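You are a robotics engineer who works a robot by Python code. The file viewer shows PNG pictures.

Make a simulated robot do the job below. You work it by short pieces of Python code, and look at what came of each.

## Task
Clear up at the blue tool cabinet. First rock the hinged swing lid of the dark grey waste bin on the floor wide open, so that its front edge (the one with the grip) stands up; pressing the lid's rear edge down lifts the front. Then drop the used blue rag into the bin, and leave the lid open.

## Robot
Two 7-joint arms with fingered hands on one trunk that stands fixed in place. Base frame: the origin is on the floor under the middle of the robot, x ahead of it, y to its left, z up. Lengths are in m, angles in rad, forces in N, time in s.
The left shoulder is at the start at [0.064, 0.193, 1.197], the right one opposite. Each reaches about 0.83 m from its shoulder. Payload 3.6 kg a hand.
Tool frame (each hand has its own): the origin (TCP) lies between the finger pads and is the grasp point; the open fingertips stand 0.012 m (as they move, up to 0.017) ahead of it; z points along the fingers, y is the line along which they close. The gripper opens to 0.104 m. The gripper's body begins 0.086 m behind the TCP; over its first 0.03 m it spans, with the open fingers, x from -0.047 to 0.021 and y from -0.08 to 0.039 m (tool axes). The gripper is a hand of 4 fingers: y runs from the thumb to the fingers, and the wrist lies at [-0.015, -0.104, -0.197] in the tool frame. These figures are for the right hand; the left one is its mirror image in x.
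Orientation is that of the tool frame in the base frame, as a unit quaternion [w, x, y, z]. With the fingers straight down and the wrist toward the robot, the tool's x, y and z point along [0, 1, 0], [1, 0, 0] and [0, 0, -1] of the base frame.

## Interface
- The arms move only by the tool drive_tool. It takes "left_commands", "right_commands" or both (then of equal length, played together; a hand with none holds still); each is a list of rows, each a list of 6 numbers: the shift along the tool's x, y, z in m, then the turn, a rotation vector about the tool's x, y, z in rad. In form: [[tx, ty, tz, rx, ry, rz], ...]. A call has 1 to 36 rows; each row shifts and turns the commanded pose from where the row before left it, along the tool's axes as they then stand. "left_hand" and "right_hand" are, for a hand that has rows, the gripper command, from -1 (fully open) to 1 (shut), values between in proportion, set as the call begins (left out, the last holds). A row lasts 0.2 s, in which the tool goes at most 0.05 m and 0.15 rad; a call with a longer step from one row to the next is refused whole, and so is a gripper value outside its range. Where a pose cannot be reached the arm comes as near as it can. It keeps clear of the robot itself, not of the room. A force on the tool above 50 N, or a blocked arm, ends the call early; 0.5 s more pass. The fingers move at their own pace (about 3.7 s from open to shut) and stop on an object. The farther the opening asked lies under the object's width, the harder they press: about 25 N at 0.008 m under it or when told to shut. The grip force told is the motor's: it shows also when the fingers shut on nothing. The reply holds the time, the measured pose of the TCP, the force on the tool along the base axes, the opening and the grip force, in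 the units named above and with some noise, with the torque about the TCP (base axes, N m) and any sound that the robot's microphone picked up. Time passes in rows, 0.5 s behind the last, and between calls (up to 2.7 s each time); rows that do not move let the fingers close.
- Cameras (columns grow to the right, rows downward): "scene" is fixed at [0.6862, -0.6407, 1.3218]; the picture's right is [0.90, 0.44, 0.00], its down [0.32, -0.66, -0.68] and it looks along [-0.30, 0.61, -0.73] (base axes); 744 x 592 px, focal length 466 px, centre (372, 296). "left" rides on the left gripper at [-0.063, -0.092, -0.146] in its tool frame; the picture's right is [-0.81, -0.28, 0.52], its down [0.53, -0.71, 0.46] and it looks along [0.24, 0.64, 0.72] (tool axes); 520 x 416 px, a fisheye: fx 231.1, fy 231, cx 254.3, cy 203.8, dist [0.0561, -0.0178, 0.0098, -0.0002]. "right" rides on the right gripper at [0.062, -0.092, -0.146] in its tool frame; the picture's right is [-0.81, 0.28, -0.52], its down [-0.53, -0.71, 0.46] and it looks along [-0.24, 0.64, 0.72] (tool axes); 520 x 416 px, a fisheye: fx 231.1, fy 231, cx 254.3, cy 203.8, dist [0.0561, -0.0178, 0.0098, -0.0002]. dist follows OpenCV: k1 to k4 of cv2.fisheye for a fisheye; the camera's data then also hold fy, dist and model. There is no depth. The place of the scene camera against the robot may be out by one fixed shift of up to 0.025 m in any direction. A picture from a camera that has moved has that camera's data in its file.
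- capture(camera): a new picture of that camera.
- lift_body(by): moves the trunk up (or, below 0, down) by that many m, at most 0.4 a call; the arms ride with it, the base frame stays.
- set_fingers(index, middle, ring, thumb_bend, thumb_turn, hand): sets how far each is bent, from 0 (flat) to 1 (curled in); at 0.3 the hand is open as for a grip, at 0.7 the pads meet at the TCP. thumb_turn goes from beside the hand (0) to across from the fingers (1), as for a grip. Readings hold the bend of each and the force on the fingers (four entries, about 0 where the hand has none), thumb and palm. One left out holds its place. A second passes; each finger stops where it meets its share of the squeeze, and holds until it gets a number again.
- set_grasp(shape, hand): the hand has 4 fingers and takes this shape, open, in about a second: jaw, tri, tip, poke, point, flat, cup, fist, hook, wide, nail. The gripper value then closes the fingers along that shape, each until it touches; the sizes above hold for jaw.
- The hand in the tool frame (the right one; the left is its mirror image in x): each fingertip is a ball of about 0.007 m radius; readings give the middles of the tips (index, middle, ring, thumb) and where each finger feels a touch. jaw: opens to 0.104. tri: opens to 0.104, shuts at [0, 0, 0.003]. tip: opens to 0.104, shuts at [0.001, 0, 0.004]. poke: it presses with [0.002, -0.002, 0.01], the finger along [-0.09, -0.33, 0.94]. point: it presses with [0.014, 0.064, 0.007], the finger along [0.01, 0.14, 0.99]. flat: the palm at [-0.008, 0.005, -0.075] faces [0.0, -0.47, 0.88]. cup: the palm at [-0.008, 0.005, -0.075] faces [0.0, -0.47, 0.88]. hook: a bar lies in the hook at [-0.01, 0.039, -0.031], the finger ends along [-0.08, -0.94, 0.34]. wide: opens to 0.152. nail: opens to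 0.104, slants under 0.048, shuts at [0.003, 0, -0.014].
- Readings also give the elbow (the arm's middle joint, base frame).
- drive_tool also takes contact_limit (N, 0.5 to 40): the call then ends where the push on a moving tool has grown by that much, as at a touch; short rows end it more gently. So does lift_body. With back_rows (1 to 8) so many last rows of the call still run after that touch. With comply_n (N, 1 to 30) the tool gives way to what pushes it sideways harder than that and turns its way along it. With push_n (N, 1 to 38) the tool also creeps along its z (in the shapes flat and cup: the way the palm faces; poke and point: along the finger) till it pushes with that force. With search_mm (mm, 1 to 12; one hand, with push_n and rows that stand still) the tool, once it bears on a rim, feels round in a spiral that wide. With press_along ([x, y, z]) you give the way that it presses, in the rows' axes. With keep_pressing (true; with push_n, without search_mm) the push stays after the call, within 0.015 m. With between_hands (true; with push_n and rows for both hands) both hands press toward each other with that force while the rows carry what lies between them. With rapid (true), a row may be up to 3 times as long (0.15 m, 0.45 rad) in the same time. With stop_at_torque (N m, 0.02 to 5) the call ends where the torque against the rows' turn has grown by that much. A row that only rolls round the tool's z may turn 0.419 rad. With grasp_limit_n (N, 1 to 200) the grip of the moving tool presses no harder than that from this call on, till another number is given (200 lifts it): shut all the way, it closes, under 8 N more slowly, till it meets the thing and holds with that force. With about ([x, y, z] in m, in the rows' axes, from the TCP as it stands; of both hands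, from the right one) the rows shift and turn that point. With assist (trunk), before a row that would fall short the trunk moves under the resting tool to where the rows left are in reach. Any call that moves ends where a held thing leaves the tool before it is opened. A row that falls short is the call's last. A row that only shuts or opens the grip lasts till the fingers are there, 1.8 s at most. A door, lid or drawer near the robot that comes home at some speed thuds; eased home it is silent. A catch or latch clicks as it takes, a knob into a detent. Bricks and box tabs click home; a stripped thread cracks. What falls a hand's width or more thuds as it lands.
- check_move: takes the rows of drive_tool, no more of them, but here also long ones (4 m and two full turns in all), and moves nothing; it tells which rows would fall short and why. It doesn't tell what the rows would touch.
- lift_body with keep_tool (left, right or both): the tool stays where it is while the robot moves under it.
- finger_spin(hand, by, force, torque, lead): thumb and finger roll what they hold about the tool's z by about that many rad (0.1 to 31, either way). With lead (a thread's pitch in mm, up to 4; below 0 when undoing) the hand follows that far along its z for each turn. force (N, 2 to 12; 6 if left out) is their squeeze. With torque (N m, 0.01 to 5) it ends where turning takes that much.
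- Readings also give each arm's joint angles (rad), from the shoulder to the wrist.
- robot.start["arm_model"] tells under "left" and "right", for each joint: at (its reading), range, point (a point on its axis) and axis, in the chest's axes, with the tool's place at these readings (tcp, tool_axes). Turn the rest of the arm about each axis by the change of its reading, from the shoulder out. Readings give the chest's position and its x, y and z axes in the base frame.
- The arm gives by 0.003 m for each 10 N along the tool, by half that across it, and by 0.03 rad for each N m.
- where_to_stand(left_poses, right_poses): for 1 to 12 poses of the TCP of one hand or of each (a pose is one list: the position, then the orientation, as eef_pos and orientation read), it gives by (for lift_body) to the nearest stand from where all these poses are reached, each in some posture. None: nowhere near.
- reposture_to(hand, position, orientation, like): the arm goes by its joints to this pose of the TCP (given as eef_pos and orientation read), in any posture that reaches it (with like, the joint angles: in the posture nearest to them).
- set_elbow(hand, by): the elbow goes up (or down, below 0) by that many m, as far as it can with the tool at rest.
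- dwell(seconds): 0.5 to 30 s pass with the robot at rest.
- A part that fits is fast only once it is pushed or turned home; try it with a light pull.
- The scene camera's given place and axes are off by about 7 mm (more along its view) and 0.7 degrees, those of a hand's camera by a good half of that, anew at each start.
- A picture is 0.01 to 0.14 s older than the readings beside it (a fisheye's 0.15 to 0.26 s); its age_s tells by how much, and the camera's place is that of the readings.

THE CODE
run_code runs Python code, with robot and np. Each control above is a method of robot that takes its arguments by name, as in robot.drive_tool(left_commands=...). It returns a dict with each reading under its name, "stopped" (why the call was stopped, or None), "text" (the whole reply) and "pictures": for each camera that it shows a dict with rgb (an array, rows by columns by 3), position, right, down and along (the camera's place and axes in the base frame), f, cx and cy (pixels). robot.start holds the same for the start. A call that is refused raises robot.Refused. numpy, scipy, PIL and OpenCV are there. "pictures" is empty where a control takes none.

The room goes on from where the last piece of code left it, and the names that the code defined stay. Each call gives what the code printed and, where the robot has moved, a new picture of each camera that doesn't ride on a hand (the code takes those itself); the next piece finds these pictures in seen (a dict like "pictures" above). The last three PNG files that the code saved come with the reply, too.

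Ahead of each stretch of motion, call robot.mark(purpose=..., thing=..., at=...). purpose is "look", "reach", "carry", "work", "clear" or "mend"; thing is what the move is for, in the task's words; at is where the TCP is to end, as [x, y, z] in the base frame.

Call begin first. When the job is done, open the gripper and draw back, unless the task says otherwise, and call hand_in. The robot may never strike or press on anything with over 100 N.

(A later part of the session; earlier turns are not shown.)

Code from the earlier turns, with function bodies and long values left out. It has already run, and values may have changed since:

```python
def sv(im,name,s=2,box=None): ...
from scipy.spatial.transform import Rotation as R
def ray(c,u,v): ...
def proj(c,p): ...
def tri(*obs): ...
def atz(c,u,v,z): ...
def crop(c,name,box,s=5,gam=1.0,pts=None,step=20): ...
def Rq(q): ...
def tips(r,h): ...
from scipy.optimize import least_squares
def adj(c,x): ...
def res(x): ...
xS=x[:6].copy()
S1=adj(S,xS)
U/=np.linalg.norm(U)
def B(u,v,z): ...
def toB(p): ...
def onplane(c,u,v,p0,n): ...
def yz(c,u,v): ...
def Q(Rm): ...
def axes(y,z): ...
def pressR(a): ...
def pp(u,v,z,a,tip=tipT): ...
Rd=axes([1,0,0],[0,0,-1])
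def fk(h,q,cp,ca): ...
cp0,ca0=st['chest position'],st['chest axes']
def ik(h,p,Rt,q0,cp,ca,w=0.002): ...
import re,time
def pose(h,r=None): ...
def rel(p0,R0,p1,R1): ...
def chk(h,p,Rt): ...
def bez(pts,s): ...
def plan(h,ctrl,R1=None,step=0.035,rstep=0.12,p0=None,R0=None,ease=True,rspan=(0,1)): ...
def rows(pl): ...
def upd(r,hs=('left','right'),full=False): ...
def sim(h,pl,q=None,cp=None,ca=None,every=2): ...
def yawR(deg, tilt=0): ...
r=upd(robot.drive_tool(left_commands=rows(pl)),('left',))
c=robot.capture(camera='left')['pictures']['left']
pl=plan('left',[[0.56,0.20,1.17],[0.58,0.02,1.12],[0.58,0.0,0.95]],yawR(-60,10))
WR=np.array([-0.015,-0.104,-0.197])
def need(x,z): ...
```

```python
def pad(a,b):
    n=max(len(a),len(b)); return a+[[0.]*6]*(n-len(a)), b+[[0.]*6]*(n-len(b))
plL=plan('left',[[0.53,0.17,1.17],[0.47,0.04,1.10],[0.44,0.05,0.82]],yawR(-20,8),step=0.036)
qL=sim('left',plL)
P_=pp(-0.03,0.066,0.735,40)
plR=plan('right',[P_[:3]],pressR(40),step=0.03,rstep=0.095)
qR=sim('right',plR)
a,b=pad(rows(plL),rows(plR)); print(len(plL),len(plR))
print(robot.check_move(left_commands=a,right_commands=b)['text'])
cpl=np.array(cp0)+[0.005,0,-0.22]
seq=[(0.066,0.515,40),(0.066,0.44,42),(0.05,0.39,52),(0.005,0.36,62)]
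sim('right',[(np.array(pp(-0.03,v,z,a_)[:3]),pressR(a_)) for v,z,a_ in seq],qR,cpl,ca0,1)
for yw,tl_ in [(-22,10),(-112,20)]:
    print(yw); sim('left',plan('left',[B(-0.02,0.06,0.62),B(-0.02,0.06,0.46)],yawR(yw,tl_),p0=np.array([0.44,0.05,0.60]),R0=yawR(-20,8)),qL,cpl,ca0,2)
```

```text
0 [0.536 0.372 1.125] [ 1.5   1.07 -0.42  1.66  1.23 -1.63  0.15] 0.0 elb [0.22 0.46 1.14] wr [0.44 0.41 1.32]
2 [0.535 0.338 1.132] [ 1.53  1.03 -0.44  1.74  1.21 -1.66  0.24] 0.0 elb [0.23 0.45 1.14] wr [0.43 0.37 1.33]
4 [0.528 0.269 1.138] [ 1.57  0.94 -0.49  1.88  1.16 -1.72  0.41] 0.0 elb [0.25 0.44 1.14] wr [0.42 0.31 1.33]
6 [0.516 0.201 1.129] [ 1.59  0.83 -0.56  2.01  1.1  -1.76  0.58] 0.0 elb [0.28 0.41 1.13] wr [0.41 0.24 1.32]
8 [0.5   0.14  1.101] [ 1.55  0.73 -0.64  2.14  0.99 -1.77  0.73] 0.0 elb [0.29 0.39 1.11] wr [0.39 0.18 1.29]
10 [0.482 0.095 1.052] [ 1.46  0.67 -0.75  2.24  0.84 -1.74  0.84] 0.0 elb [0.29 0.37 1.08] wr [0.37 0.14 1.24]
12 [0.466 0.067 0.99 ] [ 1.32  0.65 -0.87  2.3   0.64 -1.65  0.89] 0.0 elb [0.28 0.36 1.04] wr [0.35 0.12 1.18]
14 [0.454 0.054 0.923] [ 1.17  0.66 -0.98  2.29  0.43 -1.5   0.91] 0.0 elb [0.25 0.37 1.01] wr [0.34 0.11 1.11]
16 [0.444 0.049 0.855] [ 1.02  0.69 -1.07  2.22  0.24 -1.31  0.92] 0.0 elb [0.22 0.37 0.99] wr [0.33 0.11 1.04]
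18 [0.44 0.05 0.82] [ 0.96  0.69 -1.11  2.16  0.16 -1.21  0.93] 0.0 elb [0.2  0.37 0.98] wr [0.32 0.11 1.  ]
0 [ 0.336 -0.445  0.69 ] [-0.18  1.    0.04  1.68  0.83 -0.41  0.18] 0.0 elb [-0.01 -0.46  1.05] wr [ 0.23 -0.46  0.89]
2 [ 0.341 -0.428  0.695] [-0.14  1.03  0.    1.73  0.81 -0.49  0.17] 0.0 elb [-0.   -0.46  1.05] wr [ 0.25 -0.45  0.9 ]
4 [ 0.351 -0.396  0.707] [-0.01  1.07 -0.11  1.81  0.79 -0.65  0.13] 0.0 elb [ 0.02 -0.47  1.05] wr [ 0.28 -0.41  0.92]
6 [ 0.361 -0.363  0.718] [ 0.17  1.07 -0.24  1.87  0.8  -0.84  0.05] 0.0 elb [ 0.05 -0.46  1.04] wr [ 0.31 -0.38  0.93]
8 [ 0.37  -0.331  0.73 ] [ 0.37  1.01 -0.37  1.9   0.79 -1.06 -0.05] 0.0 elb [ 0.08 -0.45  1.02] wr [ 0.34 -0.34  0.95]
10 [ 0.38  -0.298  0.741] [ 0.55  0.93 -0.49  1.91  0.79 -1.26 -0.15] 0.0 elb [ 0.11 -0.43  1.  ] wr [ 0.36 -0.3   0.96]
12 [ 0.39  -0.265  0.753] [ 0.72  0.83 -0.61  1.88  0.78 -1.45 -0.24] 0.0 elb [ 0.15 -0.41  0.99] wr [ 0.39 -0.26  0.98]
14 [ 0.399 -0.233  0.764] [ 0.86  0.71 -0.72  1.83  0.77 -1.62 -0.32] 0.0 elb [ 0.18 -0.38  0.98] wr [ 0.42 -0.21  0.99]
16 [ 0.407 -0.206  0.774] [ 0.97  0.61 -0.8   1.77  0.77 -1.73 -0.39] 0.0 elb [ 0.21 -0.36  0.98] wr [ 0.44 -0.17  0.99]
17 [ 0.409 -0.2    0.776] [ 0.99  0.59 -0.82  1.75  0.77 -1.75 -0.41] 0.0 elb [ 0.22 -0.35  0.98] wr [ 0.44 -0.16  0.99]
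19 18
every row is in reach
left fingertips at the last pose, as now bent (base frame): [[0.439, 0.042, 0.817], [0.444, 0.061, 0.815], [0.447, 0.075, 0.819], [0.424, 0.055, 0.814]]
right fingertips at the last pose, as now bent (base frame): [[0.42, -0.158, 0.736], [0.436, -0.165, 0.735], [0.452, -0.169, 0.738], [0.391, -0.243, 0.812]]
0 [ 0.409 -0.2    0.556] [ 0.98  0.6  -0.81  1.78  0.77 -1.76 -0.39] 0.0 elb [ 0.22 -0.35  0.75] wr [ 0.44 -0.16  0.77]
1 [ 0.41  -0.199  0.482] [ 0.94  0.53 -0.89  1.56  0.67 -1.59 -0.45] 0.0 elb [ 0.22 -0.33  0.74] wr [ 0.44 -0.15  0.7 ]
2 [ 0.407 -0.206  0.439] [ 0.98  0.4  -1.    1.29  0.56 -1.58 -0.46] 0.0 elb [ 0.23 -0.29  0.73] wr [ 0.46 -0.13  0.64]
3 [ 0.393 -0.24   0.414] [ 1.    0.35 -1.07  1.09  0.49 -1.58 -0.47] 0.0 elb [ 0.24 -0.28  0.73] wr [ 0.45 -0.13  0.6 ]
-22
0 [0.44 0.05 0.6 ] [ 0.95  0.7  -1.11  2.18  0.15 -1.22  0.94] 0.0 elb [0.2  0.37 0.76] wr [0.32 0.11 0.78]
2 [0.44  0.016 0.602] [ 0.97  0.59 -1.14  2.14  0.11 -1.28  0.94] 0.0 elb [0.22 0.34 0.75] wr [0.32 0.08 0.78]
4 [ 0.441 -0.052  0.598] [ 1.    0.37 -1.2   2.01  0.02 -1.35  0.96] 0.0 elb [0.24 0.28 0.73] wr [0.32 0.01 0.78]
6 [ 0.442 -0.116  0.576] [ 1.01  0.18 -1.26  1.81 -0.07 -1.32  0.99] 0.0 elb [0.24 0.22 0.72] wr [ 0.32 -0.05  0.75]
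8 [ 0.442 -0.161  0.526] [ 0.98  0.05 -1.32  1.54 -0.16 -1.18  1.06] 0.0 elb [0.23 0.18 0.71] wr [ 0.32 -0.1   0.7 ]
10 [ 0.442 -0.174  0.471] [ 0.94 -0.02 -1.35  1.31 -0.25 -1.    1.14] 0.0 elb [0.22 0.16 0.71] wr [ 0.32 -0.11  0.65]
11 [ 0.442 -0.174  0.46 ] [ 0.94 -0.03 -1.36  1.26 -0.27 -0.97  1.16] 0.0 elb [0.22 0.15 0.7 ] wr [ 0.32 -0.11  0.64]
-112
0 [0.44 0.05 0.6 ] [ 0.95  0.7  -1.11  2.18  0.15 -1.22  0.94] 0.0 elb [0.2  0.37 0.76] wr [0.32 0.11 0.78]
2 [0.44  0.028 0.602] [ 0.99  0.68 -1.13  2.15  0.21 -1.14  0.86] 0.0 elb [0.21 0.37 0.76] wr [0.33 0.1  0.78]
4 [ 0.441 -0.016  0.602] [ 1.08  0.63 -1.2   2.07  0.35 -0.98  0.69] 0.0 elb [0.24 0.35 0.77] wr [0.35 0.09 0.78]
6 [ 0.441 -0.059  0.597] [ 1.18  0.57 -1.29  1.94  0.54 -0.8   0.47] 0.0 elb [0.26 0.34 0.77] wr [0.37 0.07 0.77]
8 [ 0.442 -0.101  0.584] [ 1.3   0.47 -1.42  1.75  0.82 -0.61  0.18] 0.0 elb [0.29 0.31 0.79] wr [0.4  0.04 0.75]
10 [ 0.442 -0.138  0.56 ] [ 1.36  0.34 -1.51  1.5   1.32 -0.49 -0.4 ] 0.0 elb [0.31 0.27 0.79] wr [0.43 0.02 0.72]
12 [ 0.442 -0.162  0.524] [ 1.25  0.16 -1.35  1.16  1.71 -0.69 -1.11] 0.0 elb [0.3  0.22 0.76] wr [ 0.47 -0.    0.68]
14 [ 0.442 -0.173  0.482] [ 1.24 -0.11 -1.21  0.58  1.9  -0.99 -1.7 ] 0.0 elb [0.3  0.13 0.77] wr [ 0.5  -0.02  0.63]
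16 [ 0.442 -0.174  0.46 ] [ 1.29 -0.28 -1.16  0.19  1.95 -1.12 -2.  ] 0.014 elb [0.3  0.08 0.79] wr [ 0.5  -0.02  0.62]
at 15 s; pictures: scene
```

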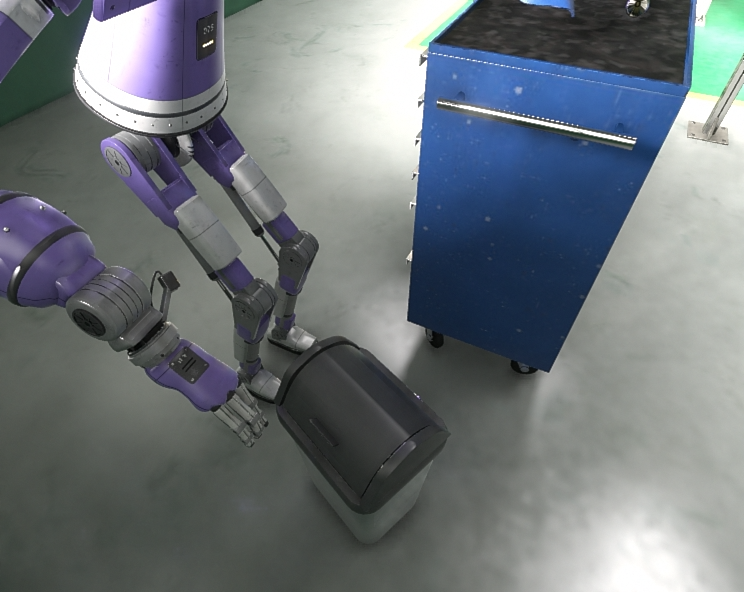

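```python
plL=plan('left',[[0.52,0.17,1.17],[0.44,0.04,1.09],[0.415,0.055,0.80]],yawR(-20,15),step=0.036)
qL=sim('left',plL,every=3)
P_=pp(-0.03,0.066,0.735,40)
plR=plan('right',[P_[:3]],pressR(40),step=0.03,rstep=0.085)
a,b=pad(rows(plL),rows(plR)); print(len(plL),len(plR))
t=robot.check_move(left_commands=a,right_commands=b)['text']; print(t)
assert t.startswith('every')
robot.mark(purpose='reach',thing="swing lid's rear edge",at=[float(v) for v in P_[:3]])
r=robot.set_fingers(hand='right',thumb_turn=0,thumb_bend=0.1); upd(r,()); print(r['right_fingertips'],r['right_bend'])
robot.mark(purpose='carry',thing='used blue rag',at=[0.415,0.055,0.80])
r=upd(robot.drive_tool(left_commands=a,right_commands=b)); print(r['right_fingertips'],r['right_bend'])
L3=robot.capture(camera='left')['pictures']['left']; sv(L3['rgb'],'l.png',2)
R3=robot.capture(camera='right')['pictures']['right']; sv(R3['rgb'],'r.png',2)
```

```text
0 [0.536 0.372 1.125] [ 1.5   1.07 -0.42  1.66  1.23 -1.63  0.15] 0.0 elb [0.22 0.46 1.14] wr [0.44 0.41 1.32]
3 [0.528 0.302 1.136] [ 1.53  1.   -0.45  1.84  1.2  -1.67  0.34] 0.0 elb [0.23 0.45 1.14] wr [0.42 0.34 1.33]
6 [0.504 0.198 1.126] [ 1.54  0.86 -0.53  2.1   1.09 -1.73  0.63] 0.0 elb [0.27 0.42 1.12] wr [0.39 0.24 1.31]
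9 [0.47  0.114 1.069] [ 1.44  0.74 -0.68  2.33  0.87 -1.74  0.85] 0.0 elb [0.28 0.39 1.08] wr [0.35 0.16 1.25]
12 [0.442 0.069 0.976] [ 1.2   0.71 -0.89  2.43  0.49 -1.6   0.94] 0.0 elb [0.25 0.38 1.03] wr [0.31 0.12 1.15]
15 [0.423 0.054 0.871] [ 0.95  0.75 -1.07  2.35  0.1  -1.31  0.99] 0.0 elb [0.19 0.39 0.99] wr [0.29 0.12 1.04]
18 [0.415 0.055 0.8  ] [ 0.81  0.75 -1.14  2.2  -0.13 -1.07  1.05] 0.0 elb [0.16 0.39 0.97] wr [0.28 0.12 0.96]
19 19
every row is in reach
left fingertips at the last pose, as now bent (base frame): [[0.415, 0.047, 0.797], [0.42, 0.066, 0.796], [0.423, 0.08, 0.799], [0.4, 0.06, 0.792]]
right fingertips at the last pose, as now bent (base frame): [[0.42, -0.158, 0.736], [0.436, -0.165, 0.734], [0.452, -0.169, 0.737], [0.391, -0.243, 0.812]]
t 16.7 stopped None
left_mean force [0.03, -0.14, -0.24]
right_mean force [-0.06, 0.06, 0.12]
[[0.0066, 0.0583, 0.0031], [-0.0117, 0.0587, 0.0035], [-0.0286, 0.0591, -0.0006], [0.0445, -0.0766, -0.0148]] [0.3, 0.3, 0.3, 0.0, 0.7]
t 20.9 stopped None
left
  eef_pos=[0.4132, 0.0549, 0.7997]
  orientation=[0.106, 0.813, 0.568, 0.072]
  force=[-0.5, -0.4, -0.2]
  torque=[0.02, -0.01, 0.02]
  finger_gap=0.0
  gripper_force=25.5
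  finger forces=[0.1, 0.0, 0.1, 0.0, 0.0, 0.0]
  joint angles=[0.815, 0.754, -1.15, 2.204, -0.12, -1.082, 1.059]
  elbow=[0.1605, 0.3872, 0.9739]
right
  eef_pos=[0.4095, -0.2006, 0.7753]
  orientation=[-0.067, 0.184, 0.922, -0.335]
  force=[0.1, 1.4, -0.7]
  torque=[-0.01, -0.03, -0.01]
  finger_gap=0.1554
  gripper_force=0.1
  finger forces=[0.0, 0.1, 0.0, 0.0, 0.0, 0.0]
  joint angles=[0.998, 0.6, -0.831, 1.749, 0.777, -1.742, -0.396]
  elbow=[0.2202, -0.3505, 0.9772]
left joints allow a turn about the tool's z of [1.222, -1.92]
right joints allow a turn about the tool's z of [2.269, -0.873]
[[0.0066, 0.0583, 0.0031], [-0.0117, 0.0587, 0.0035], [-0.0286, 0.0591, -0.0006], [0.107, -0.0429, -0.0876]] [0.3, 0.3, 0.3, 0.04, 0.03]
at 21 s; pictures: scene, l.png, r.png
```

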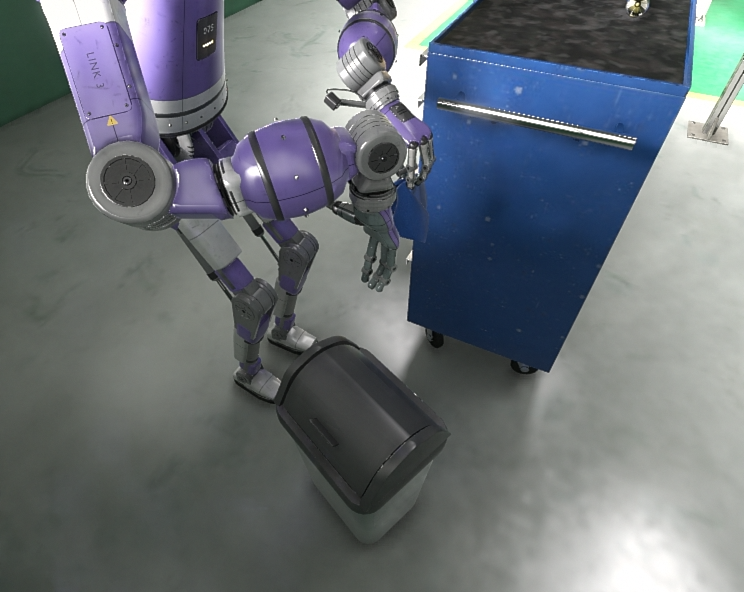

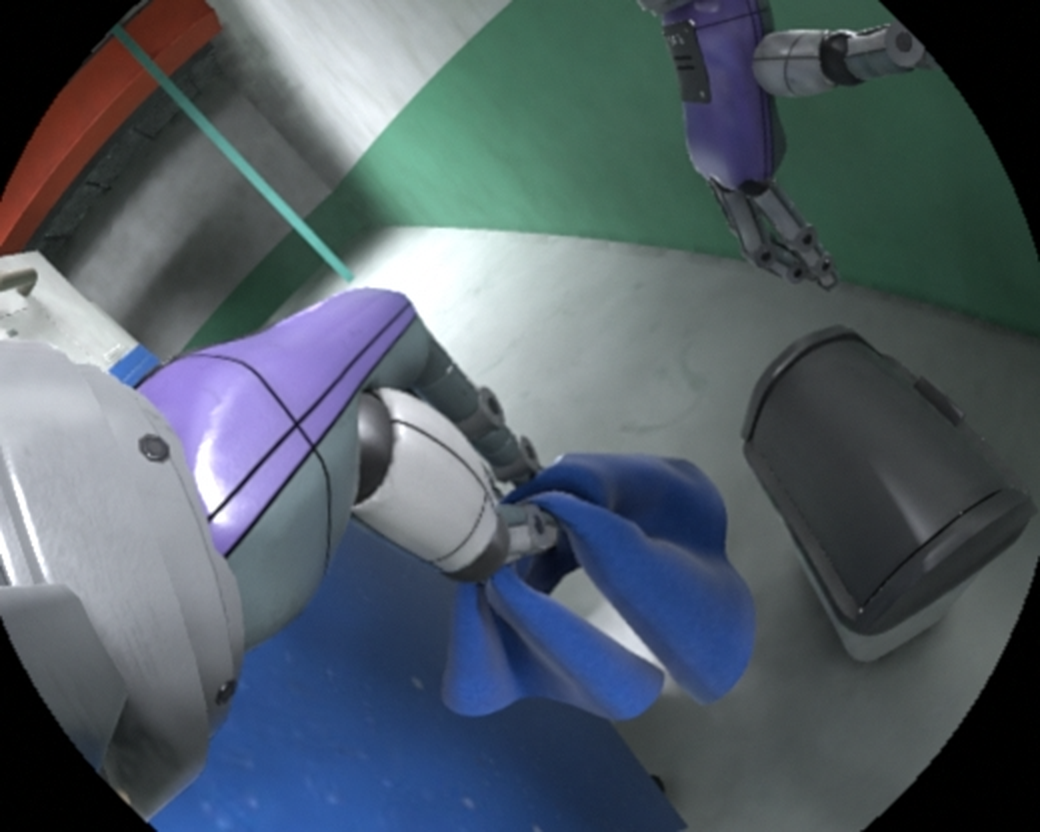

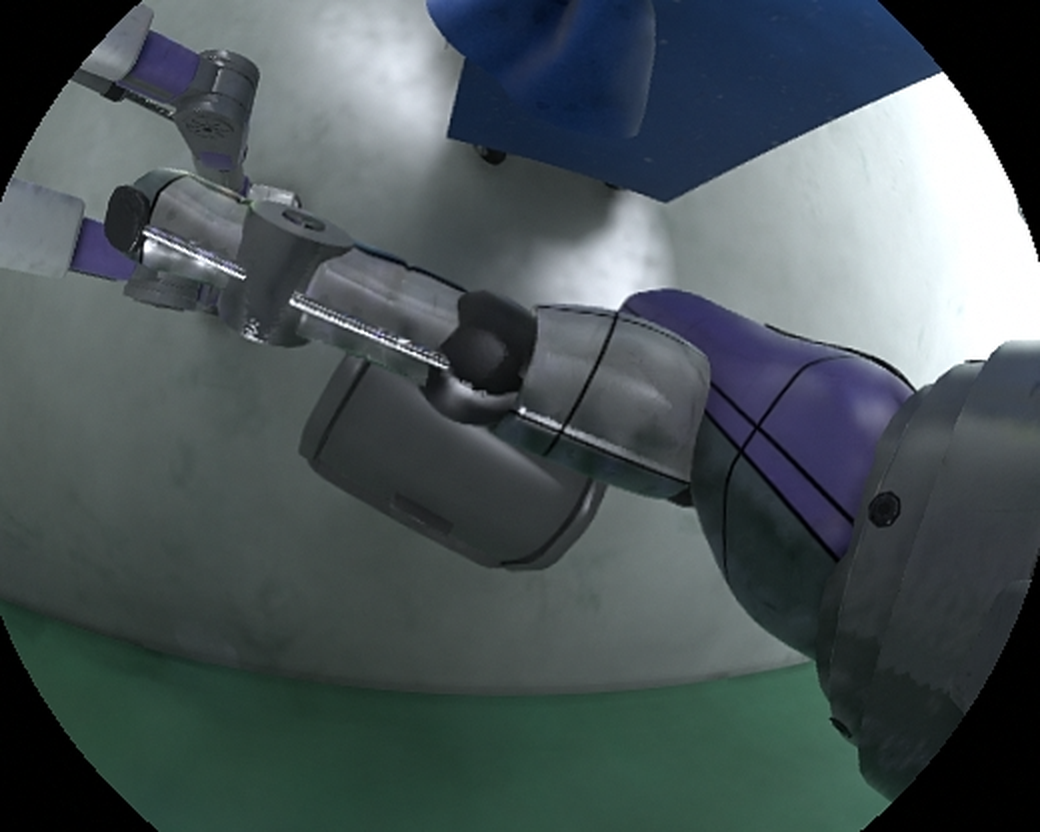

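```python
robot.mark(purpose='reach',thing="swing lid's rear edge",at=[float(v) for v in pp(0.005,0.07,0.465,40)[:3]])
r=upd(robot.lift_body(by=-0.22),full=True)
print([toB(p).round(3) for p in tips(r,'right')])
L4=robot.capture(camera='left')['pictures']['left']; sv(L4['rgb'],'l.png',2)
R4=robot.capture(camera='right')['pictures']['right']; sv(R4['rgb'],'r.png',2)
```

```text
t: 24.6
left_eef_pos: [0.4136, 0.0552, 0.5821]
left_orientation: [0.105, 0.812, 0.569, 0.074]
left_force: [0.6, 0.5, -0.3]
left_torque: [0.01, 0.01, 0.0]
left_finger_gap: 0.0
left_gripper_force: 24.2
left_shape: jaw
left_bend: [0.68, 0.71, 0.72, 0.65, 1.0]
left_finger forces: [0.0, 0.0, 0.0, 0.1, 0.1, 0.0]
left_fingertips: [[-0.0071, 0.0037, 0.0055], [0.0132, 0.0018, 0.0056], [0.0269, 0.0004, 0.0009], [-0.0008, -0.0143, 0.0025]]
left_joint angles: [0.476, 0.471, -0.621, 2.297, -0.154, -1.025, 0.51]
left_elbow: [0.0701, 0.3195, 0.6965]
right_eef_pos: [0.4093, -0.1996, 0.5572]
right_orientation: [-0.069, 0.182, 0.921, -0.337]
right_force: [0.8, -0.1, 1.0]
right_torque: [0.03, 0.01, 0.01]
right_finger_gap: 0.1554
right_gripper_force: 0.0
right_shape: fingers
right_bend: [0.3, 0.3, 0.3, 0.04, 0.03]
right_finger forces: [0.0, 0.1, 0.1, 0.0, 0.0, 0.0]
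right_fingertips: [[0.0066, 0.0583, 0.0031], [-0.0117, 0.0587, 0.0035], [-0.0286, 0.0591, -0.0006], [0.107, -0.0429, -0.0876]]
right_joint angles: [1.08, 0.611, -0.744, 1.902, 0.709, -1.805, -0.377]
right_elbow: [0.2317, -0.3566, 0.746]
trunk travel left (down, up): [-0.21, 0.327]
chest position: [0.0909, -0.0018, 0.9933]
chest axes: [[0.778, -0.0001, -0.6283], [0.0, 1.0, -0.0001], [0.6283, 0.0001, 0.778]]
[array([-0.048,  0.067,  0.517]), array([-0.029,  0.067,  0.517]), array([-0.013,  0.07 ,  0.519]), array([-0.148,  0.048,  0.652])]
at 25 s; pictures: scene, l.png, r.png
```

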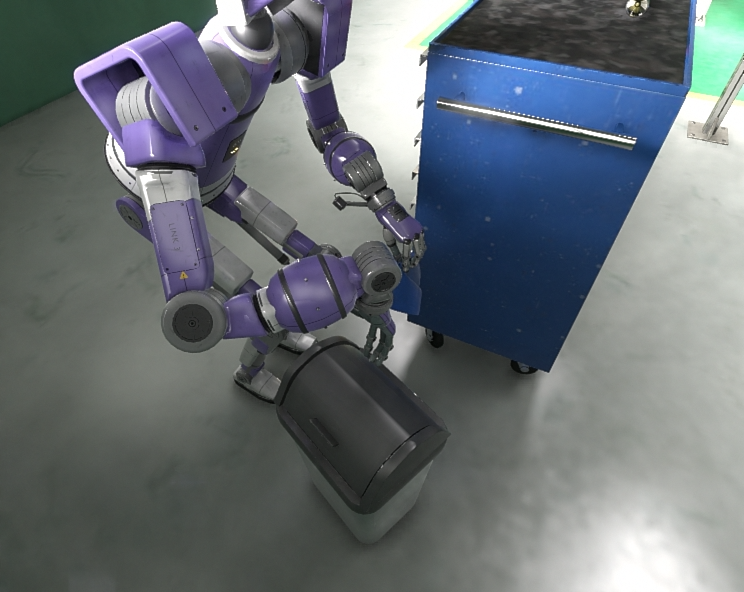

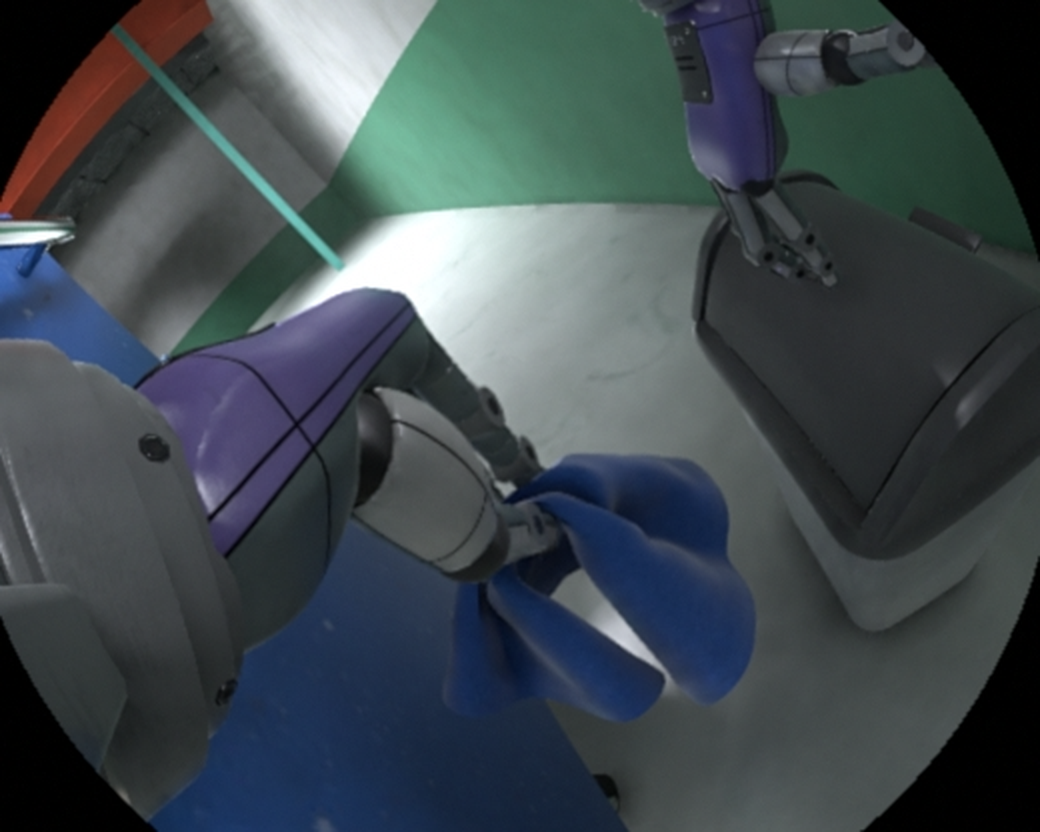

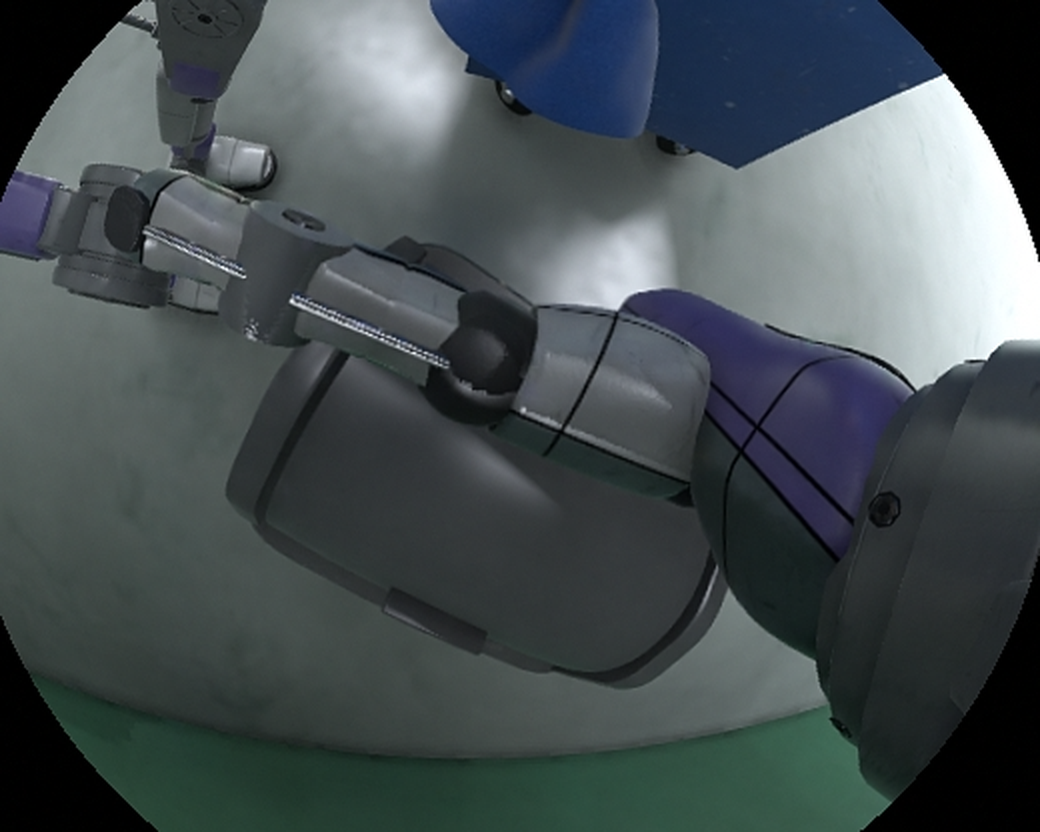

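```python
print('rear inner near',toB(atz(L4,433,256,0.40)).round(3),'far',toB(atz(L4,351,160,0.40)).round(3))
print('grip near',toB(tri((L4,490,120),(S1,309.5,419),(R4,191,306))[0]).round(3),'far',toB(tri((L4,458,104),(S1,333,446),(R4,241,327))[0]).round(3))
def tipplan(seq):
    return [pose('right')]+[(np.array(pp(u,v,z,a_)[:3]),pressR(a_)) for u,v,z,a_ in seq]
pl=tipplan([(-0.022,0.069,0.510,40),(-0.008,0.073,0.496,40),(0.002,0.076,0.482,40),(0.005,0.077,0.473,40)])
r=upd(robot.drive_tool(right_commands=rows(pl)),('right',))
robot.mark(purpose='work',thing="swing lid's rear edge",at=[float(v) for v in pp(0.005,0.005,0.365,62)[:3]])
pl=tipplan([(0.005,0.077-0.004*s**2,0.473-0.05*s,40+3*s) for s in np.linspace(0.1,1,10)])
r=upd(robot.drive_tool(right_commands=rows(pl),contact_limit=8),('right',))
print([toB(p).round(3) for p in tips(r,'right')])
L5=robot.capture(camera='left')['pictures']['left']; crop(L5,'l.png',(300,0,520,330),3,0.7)
R5=robot.capture(camera='right')['pictures']['right']; sv(R5['rgb'],'r.png',2)
S5=adj(robot.capture(camera='scene')['pictures']['scene'],xS); crop(S5,'a.png',(260,320,460,550),5,0.6)
```

```text
rear inner near [-0.133  0.108  0.4  ] far [0.131 0.109 0.4  ]
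grip near [-0.037 -0.098  0.454] far [ 0.038 -0.098  0.455]
t 26.2 stopped None
right
  eef_pos=[0.4464, -0.2054, 0.5127]
  orientation=[-0.064, 0.182, 0.922, -0.335]
  force=[0.5, 1.0, -0.6]
  torque=[-0.02, -0.03, -0.03]
  finger_gap=0.1554
  gripper_force=0.1
  finger forces=[0.0, 0.0, 0.1, 0.0, 0.0, 0.1]
  joint angles=[1.124, 0.548, -0.775, 1.656, 0.667, -1.66, -0.489]
  elbow=[0.2427, -0.3392, 0.7416]
right joints allow a turn about the tool's z of [3.316, -1.745]
t 28.7 stopped None
right
  eef_pos=[0.4439, -0.203, 0.4651]
  orientation=[-0.072, 0.181, 0.913, -0.359]
  force=[0.0, 1.5, 0.6]
  torque=[0.03, -0.02, -0.01]
  finger_gap=0.1554
  gripper_force=0.3
  finger forces=[0.0, 0.4, 0.0, 0.0, 0.0, 0.0]
  joint angles=[1.121, 0.478, -0.833, 1.485, 0.593, -1.571, -0.511]
  elbow=[0.2448, -0.3167, 0.7315]
right_touch [None, [-0.0114, 0.0556, 0.0097], None, None]
right joints allow a turn about the tool's z of [2.618, -1.222]
[array([-0.014,  0.075,  0.423]), array([0.004, 0.075, 0.423]), array([0.021, 0.078, 0.425]), array([-0.115,  0.062,  0.559])]
at 29 s; pictures: scene, l.png, r.png, a.png
```

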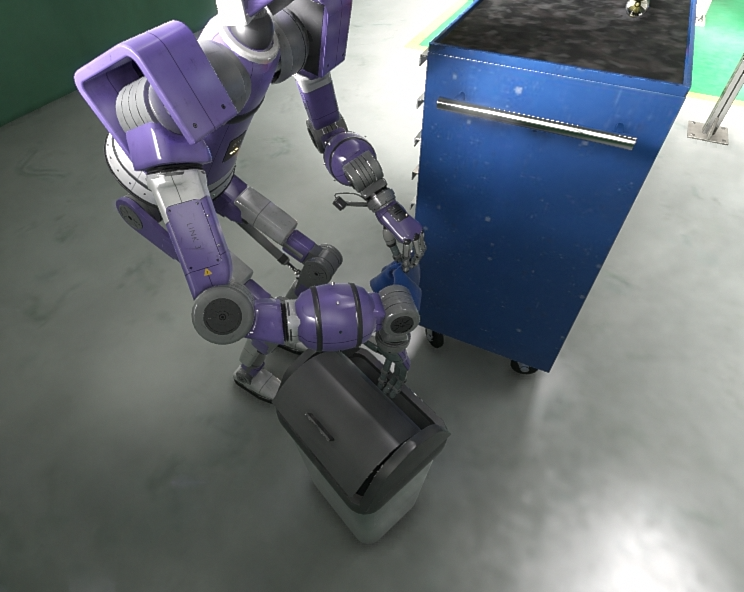

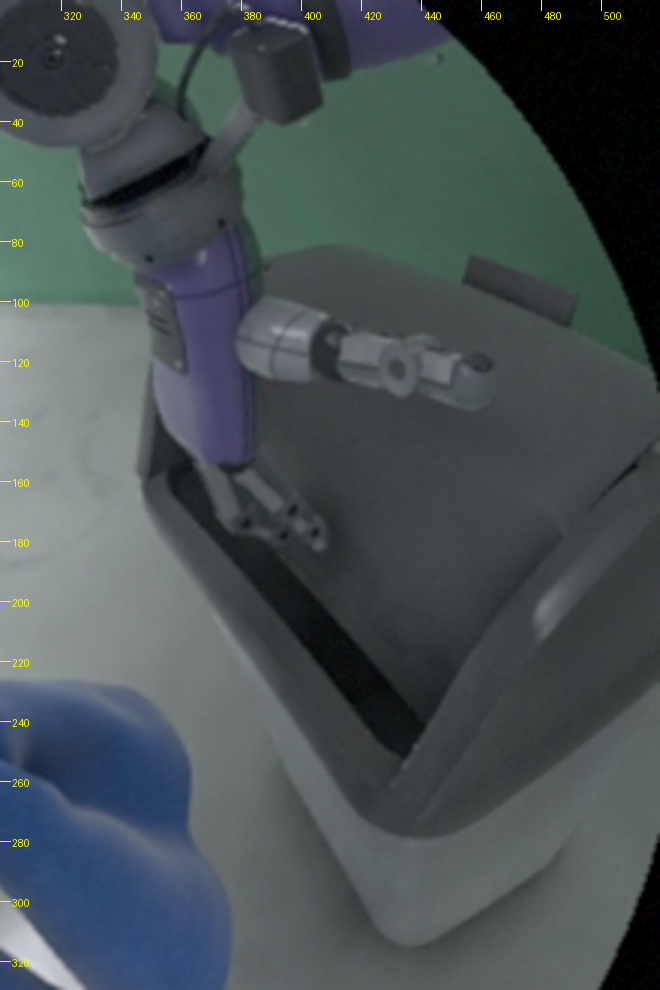

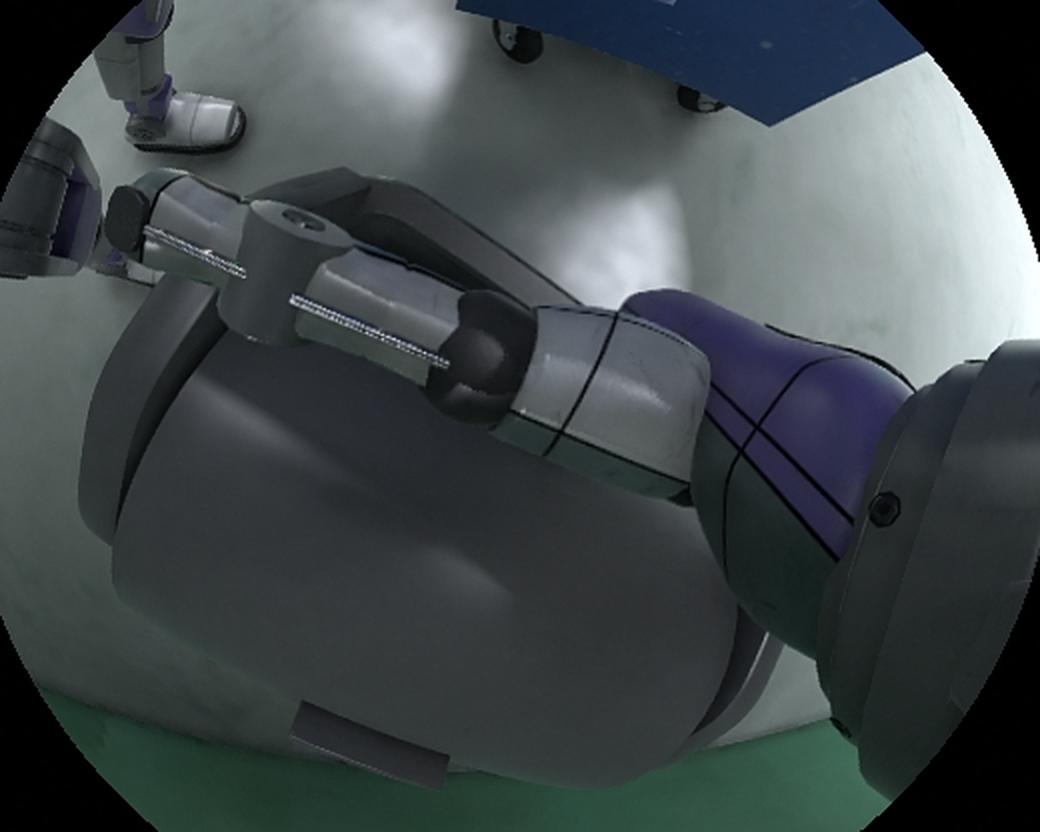

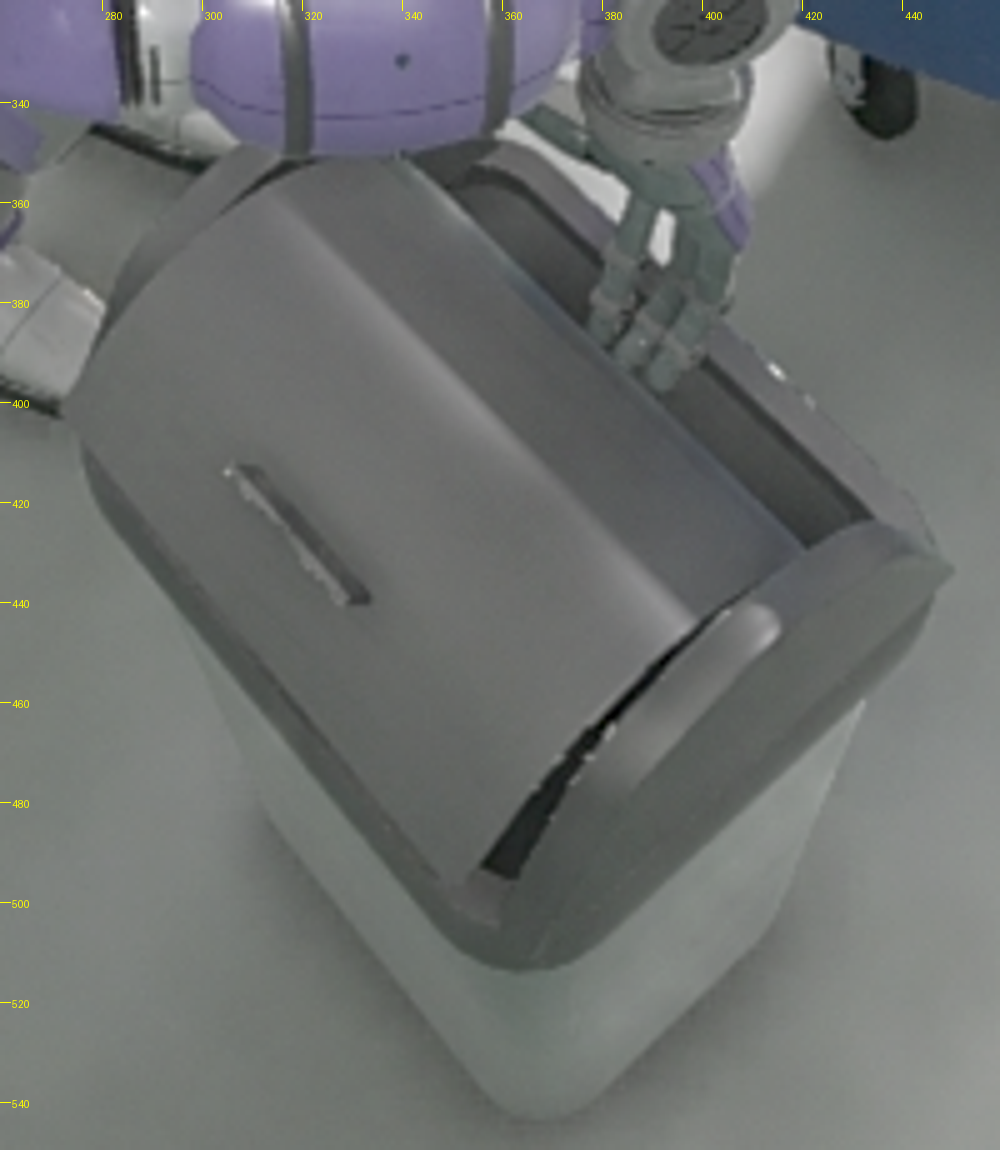

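```python
g1=toB(tri((L5,492,97),(S5,304.5,414),(R5,145,369))[0]); g2=toB(tri((L5,456,84.5),(S5,327.5,440),(R5,221,395))[0]); print(g1,g2)
print('front far corner',toB(onplane(S5,351,497,B(0.131,0,0),U)),'closed',toB(onplane(S1,358.5,497,B(0.131,0,0),U)))
print('front near corner',toB(onplane(S5,271.5,402,B(-0.131,0,0),U)))
print('rear edge far/near',toB(onplane(L5,362,153,B(0.131,0,0),U)))
g0=np.array([-0.098,0.4545]); g=((g1+g2)/2)[1:]
m=(g0+g)/2; d=g-g0; zh=m[1]+(m[0]*d[0])/d[1]; print('zh',zh)
def ang(p,h): return np.degrees(np.arctan2(p[1]-h,-p[0]))
print(ang(g,zh)-ang(g0,zh))
```

```text
[-0.03523687 -0.1058807   0.4885    ] [ 0.03815328 -0.10412117  0.4898    ]
front far corner [ 0.131      -0.12933612  0.44596172] closed [ 0.131      -0.11295302  0.41422115]
front near corner [-0.131      -0.12789942  0.4364842 ]
rear edge far/near [0.131      0.08006073 0.40036209]
zh 0.49233288093109373
19.37280330539003
at 29 s; pictures: none, as the robot has not moved
```

```python
def arc(th,rad=0.093):
    ph=np.radians(-17-th); return (0.005,rad*np.cos(ph),0.48+rad*np.sin(ph),43+15*(th-20)/70)
ths=list(np.arange(23,60,3))+list(np.arange(61,92,2))
pl=tipplan([arc(t) for t in ths]); print(len(pl))
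sim('right',pl,every=6)
t=robot.check_move(right_commands=rows(pl))['text']; print(t); assert t.startswith('every')
robot.mark(purpose='work',thing="swing lid's rear edge",at=[float(v) for v in pl[-1][0]])
r=upd(robot.drive_tool(right_commands=rows(pl),contact_limit=3),('right',))
tp=[toB(p).round(3) for p in tips(r,'right')]; print(tp, -np.degrees(np.arctan2(tp[1][2]-0.48,tp[1][1]))-17)
L6=robot.capture(camera='left')['pictures']['left']; crop(L6,'l.png',(300,0,520,330),3,0.7)
R6=robot.capture(camera='right')['pictures']['right']; sv(R6['rgb'],'r.png',2)
S6=adj(robot.capture(camera='scene')['pictures']['scene'],xS); crop(S6,'a.png',(260,320,460,550),5,0.6)
```

```text
30
0 [ 0.444 -0.203  0.465] [ 1.12  0.48 -0.84  1.49  0.59 -1.57 -0.51] 0.0 elb [ 0.25 -0.32  0.73] wr [ 0.48 -0.16  0.68]
6 [ 0.439 -0.22   0.45 ] [ 1.12  0.47 -0.86  1.42  0.56 -1.56 -0.52] 0.0 elb [ 0.25 -0.32  0.73] wr [ 0.48 -0.16  0.66]
12 [ 0.43  -0.242  0.439] [ 1.12  0.48 -0.89  1.38  0.53 -1.56 -0.52] 0.0 elb [ 0.24 -0.32  0.73] wr [ 0.48 -0.17  0.64]
18 [ 0.423 -0.259  0.437] [ 1.11  0.5  -0.9   1.37  0.52 -1.58 -0.53] 0.0 elb [ 0.24 -0.32  0.73] wr [ 0.47 -0.18  0.64]
24 [ 0.416 -0.275  0.439] [ 1.11  0.52 -0.91  1.37  0.5  -1.6  -0.53] 0.0 elb [ 0.24 -0.33  0.73] wr [ 0.47 -0.18  0.64]
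29 [ 0.411 -0.287  0.444] [ 1.1   0.54 -0.91  1.39  0.5  -1.63 -0.53] 0.0 elb [ 0.24 -0.34  0.73] wr [ 0.47 -0.19  0.64]
every row is in reach
right fingertips at the last pose, as now bent (base frame): [[0.417, -0.26, 0.394], [0.432, -0.267, 0.392], [0.449, -0.27, 0.394], [0.332, -0.199, 0.528]]
t 33.4 stopped stopped in row 21 (right hand): the force on the tool changed by as much as was asked; the commanded pose now lies on the row's line, as far along as the tool got
right
  eef_pos=[0.4235, -0.2591, 0.4385]
  orientation=[-0.086, 0.177, 0.876, -0.441]
  force=[1.4, 2.3, -0.2]
  torque=[0.13, -0.04, 0.04]
  finger_gap=0.1556
  gripper_force=1.3
  finger forces=[1.1, 1.1, 0.1, 0.0, 0.0, 0.1]
  joint angles=[1.107, 0.504, -0.888, 1.372, 0.511, -1.576, -0.529]
  elbow=[0.2427, -0.3228, 0.7313]
right_touch [[0.0056, 0.0537, 0.005], [-0.0114, 0.0549, 0.0064], None, None]
right joints allow a turn about the tool's z of [2.443, -0.873]
stopped in row 21 (right hand) the force on the tool changed by as much as was asked; the commanded pose now lies on the row's line, as far along as the tool got
[array([-0.011,  0.009,  0.389]), array([0.006, 0.008, 0.388]), array([0.023, 0.01 , 0.39 ]), array([-0.112,  0.02 ,  0.525])] 68.0302592718897
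at 33 s; pictures: scene, l.png, r.png, a.png
```

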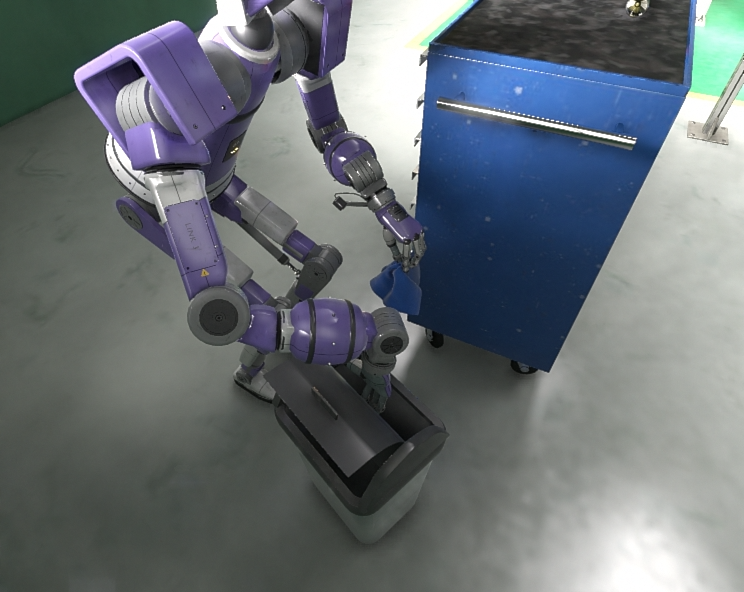

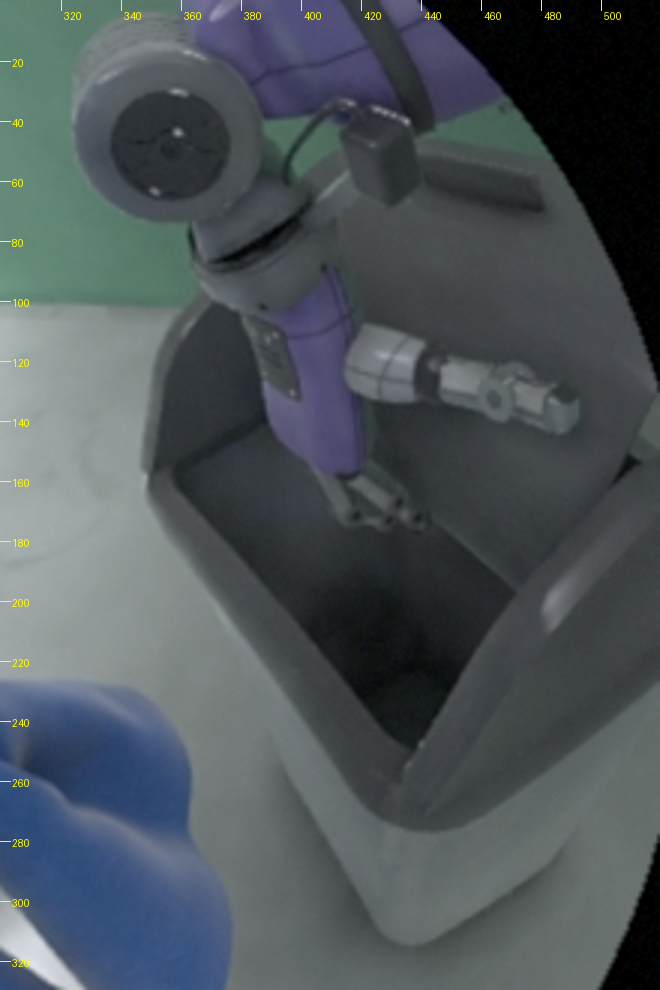

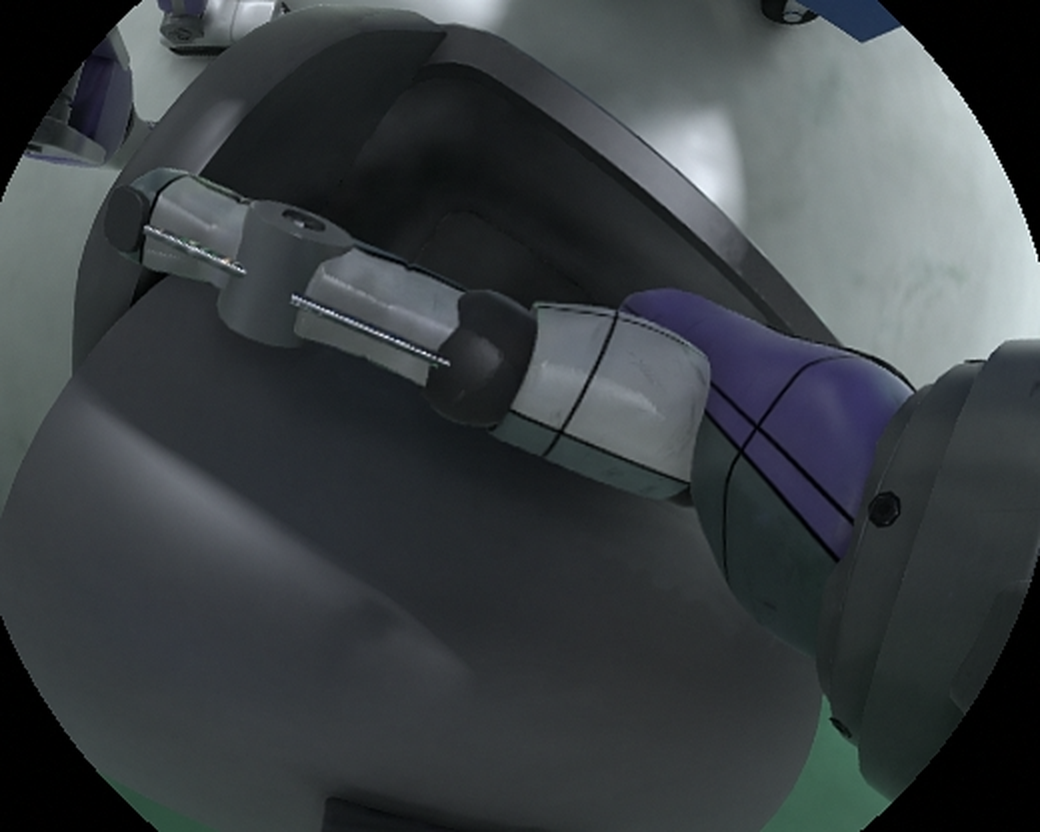

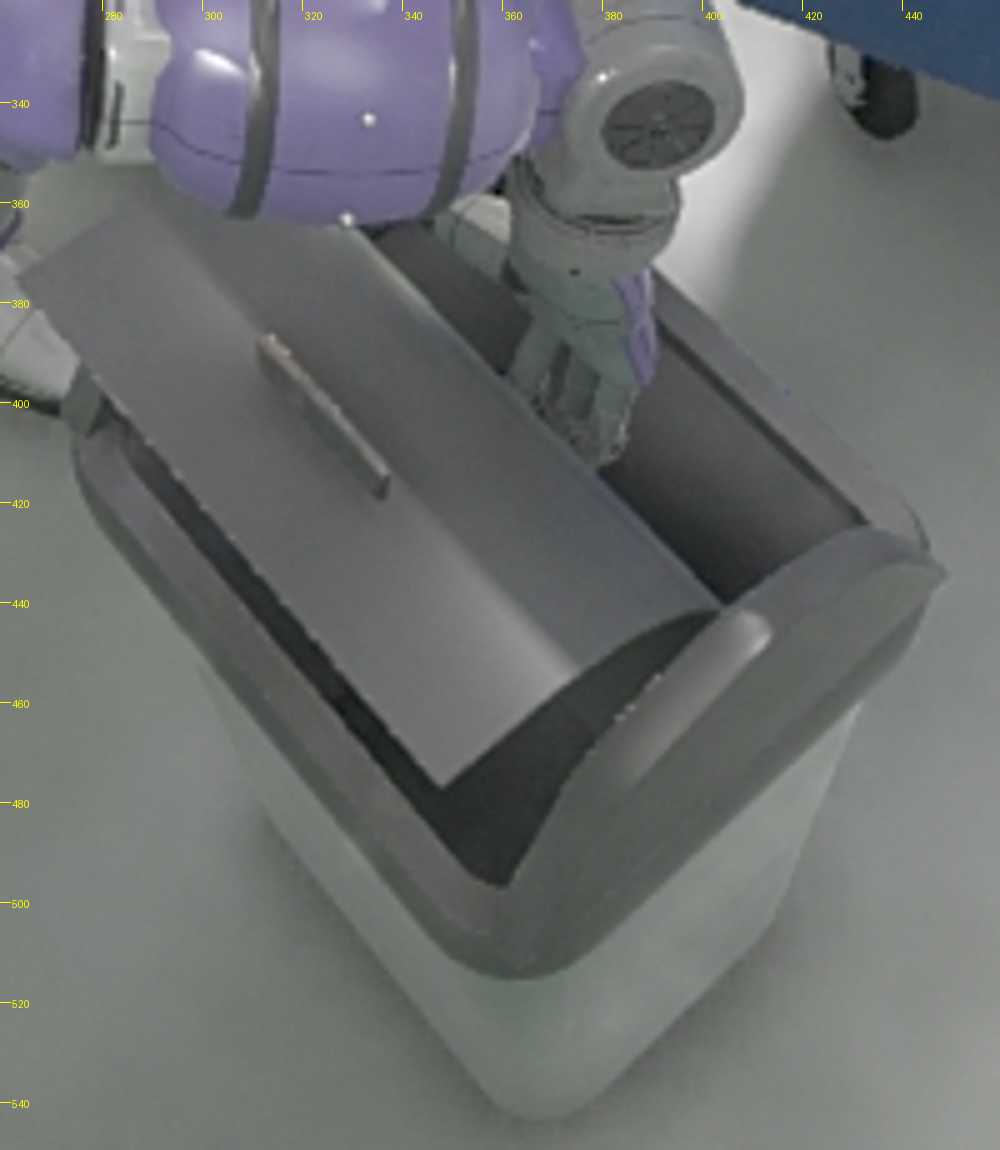

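```python
def lidang(Sx,uv):
    p=toB(onplane(Sx,*uv,B(0.131,0,0),U)); return p.round(3), round(np.degrees(np.arctan2(p[2]-0.48,-p[1]))+36.5,1)
print(lidang(S6,(348,477)))
robot.mark(purpose='clear',thing="swing lid",at=[0.33,-0.44,0.66])
seq=[(0.006,0.010,0.388,53.5),(0.006,0.012,0.388,53.5),(0.006,0.015,0.388,53.5),(0.006,0.021,0.390,53),(0.006,0.031,0.397,52),(0.006,0.043,0.411,50),(0.006,0.053,0.433,47),(0.006,0.058,0.46,43),(0.006,0.059,0.485,40),(0.006,0.058,0.50,38)]
pl=tipplan(seq)
t=robot.check_move(right_commands=rows(pl))['text']; print(t); assert t.startswith('every')
r=upd(robot.drive_tool(right_commands=rows(pl)),('right',))
L7=robot.capture(camera='left')['pictures']['left']; crop(L7,'l.png',(200,0,520,400),3,0.7)
R7=robot.capture(camera='right')['pictures']['right']; sv(R7['rgb'],'r.png',2)
S7=adj(robot.capture(camera='scene')['pictures']['scene'],xS); crop(S7,'a.png',(260,320,460,550),5,0.6)
```

```text
(array([ 0.131, -0.13 ,  0.541]), np.float64(61.5))
every row is in reach
right fingertips at the last pose, as now bent (base frame): [[0.45, -0.179, 0.499], [0.466, -0.185, 0.497], [0.482, -0.19, 0.5], [0.348, -0.163, 0.634]]
t 35.7 stopped None
right
  eef_pos=[0.4395, -0.2226, 0.541]
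  orientation=[-0.062, 0.182, 0.926, -0.326]
  force=[0.1, 0.2, -0.1]
  torque=[0.0, 0.03, -0.02]
  finger_gap=0.1554
  gripper_force=0.1
  finger forces=[0.0, 0.0, 0.0, 0.0, 0.0, 0.0]
  joint angles=[1.096, 0.618, -0.703, 1.772, 0.717, -1.712, -0.496]
  elbow=[0.2327, -0.3603, 0.7445]
right joints allow a turn about the tool's z of [3.142, -0.873]
at 36 s; pictures: scene, l.png, r.png, a.png
```

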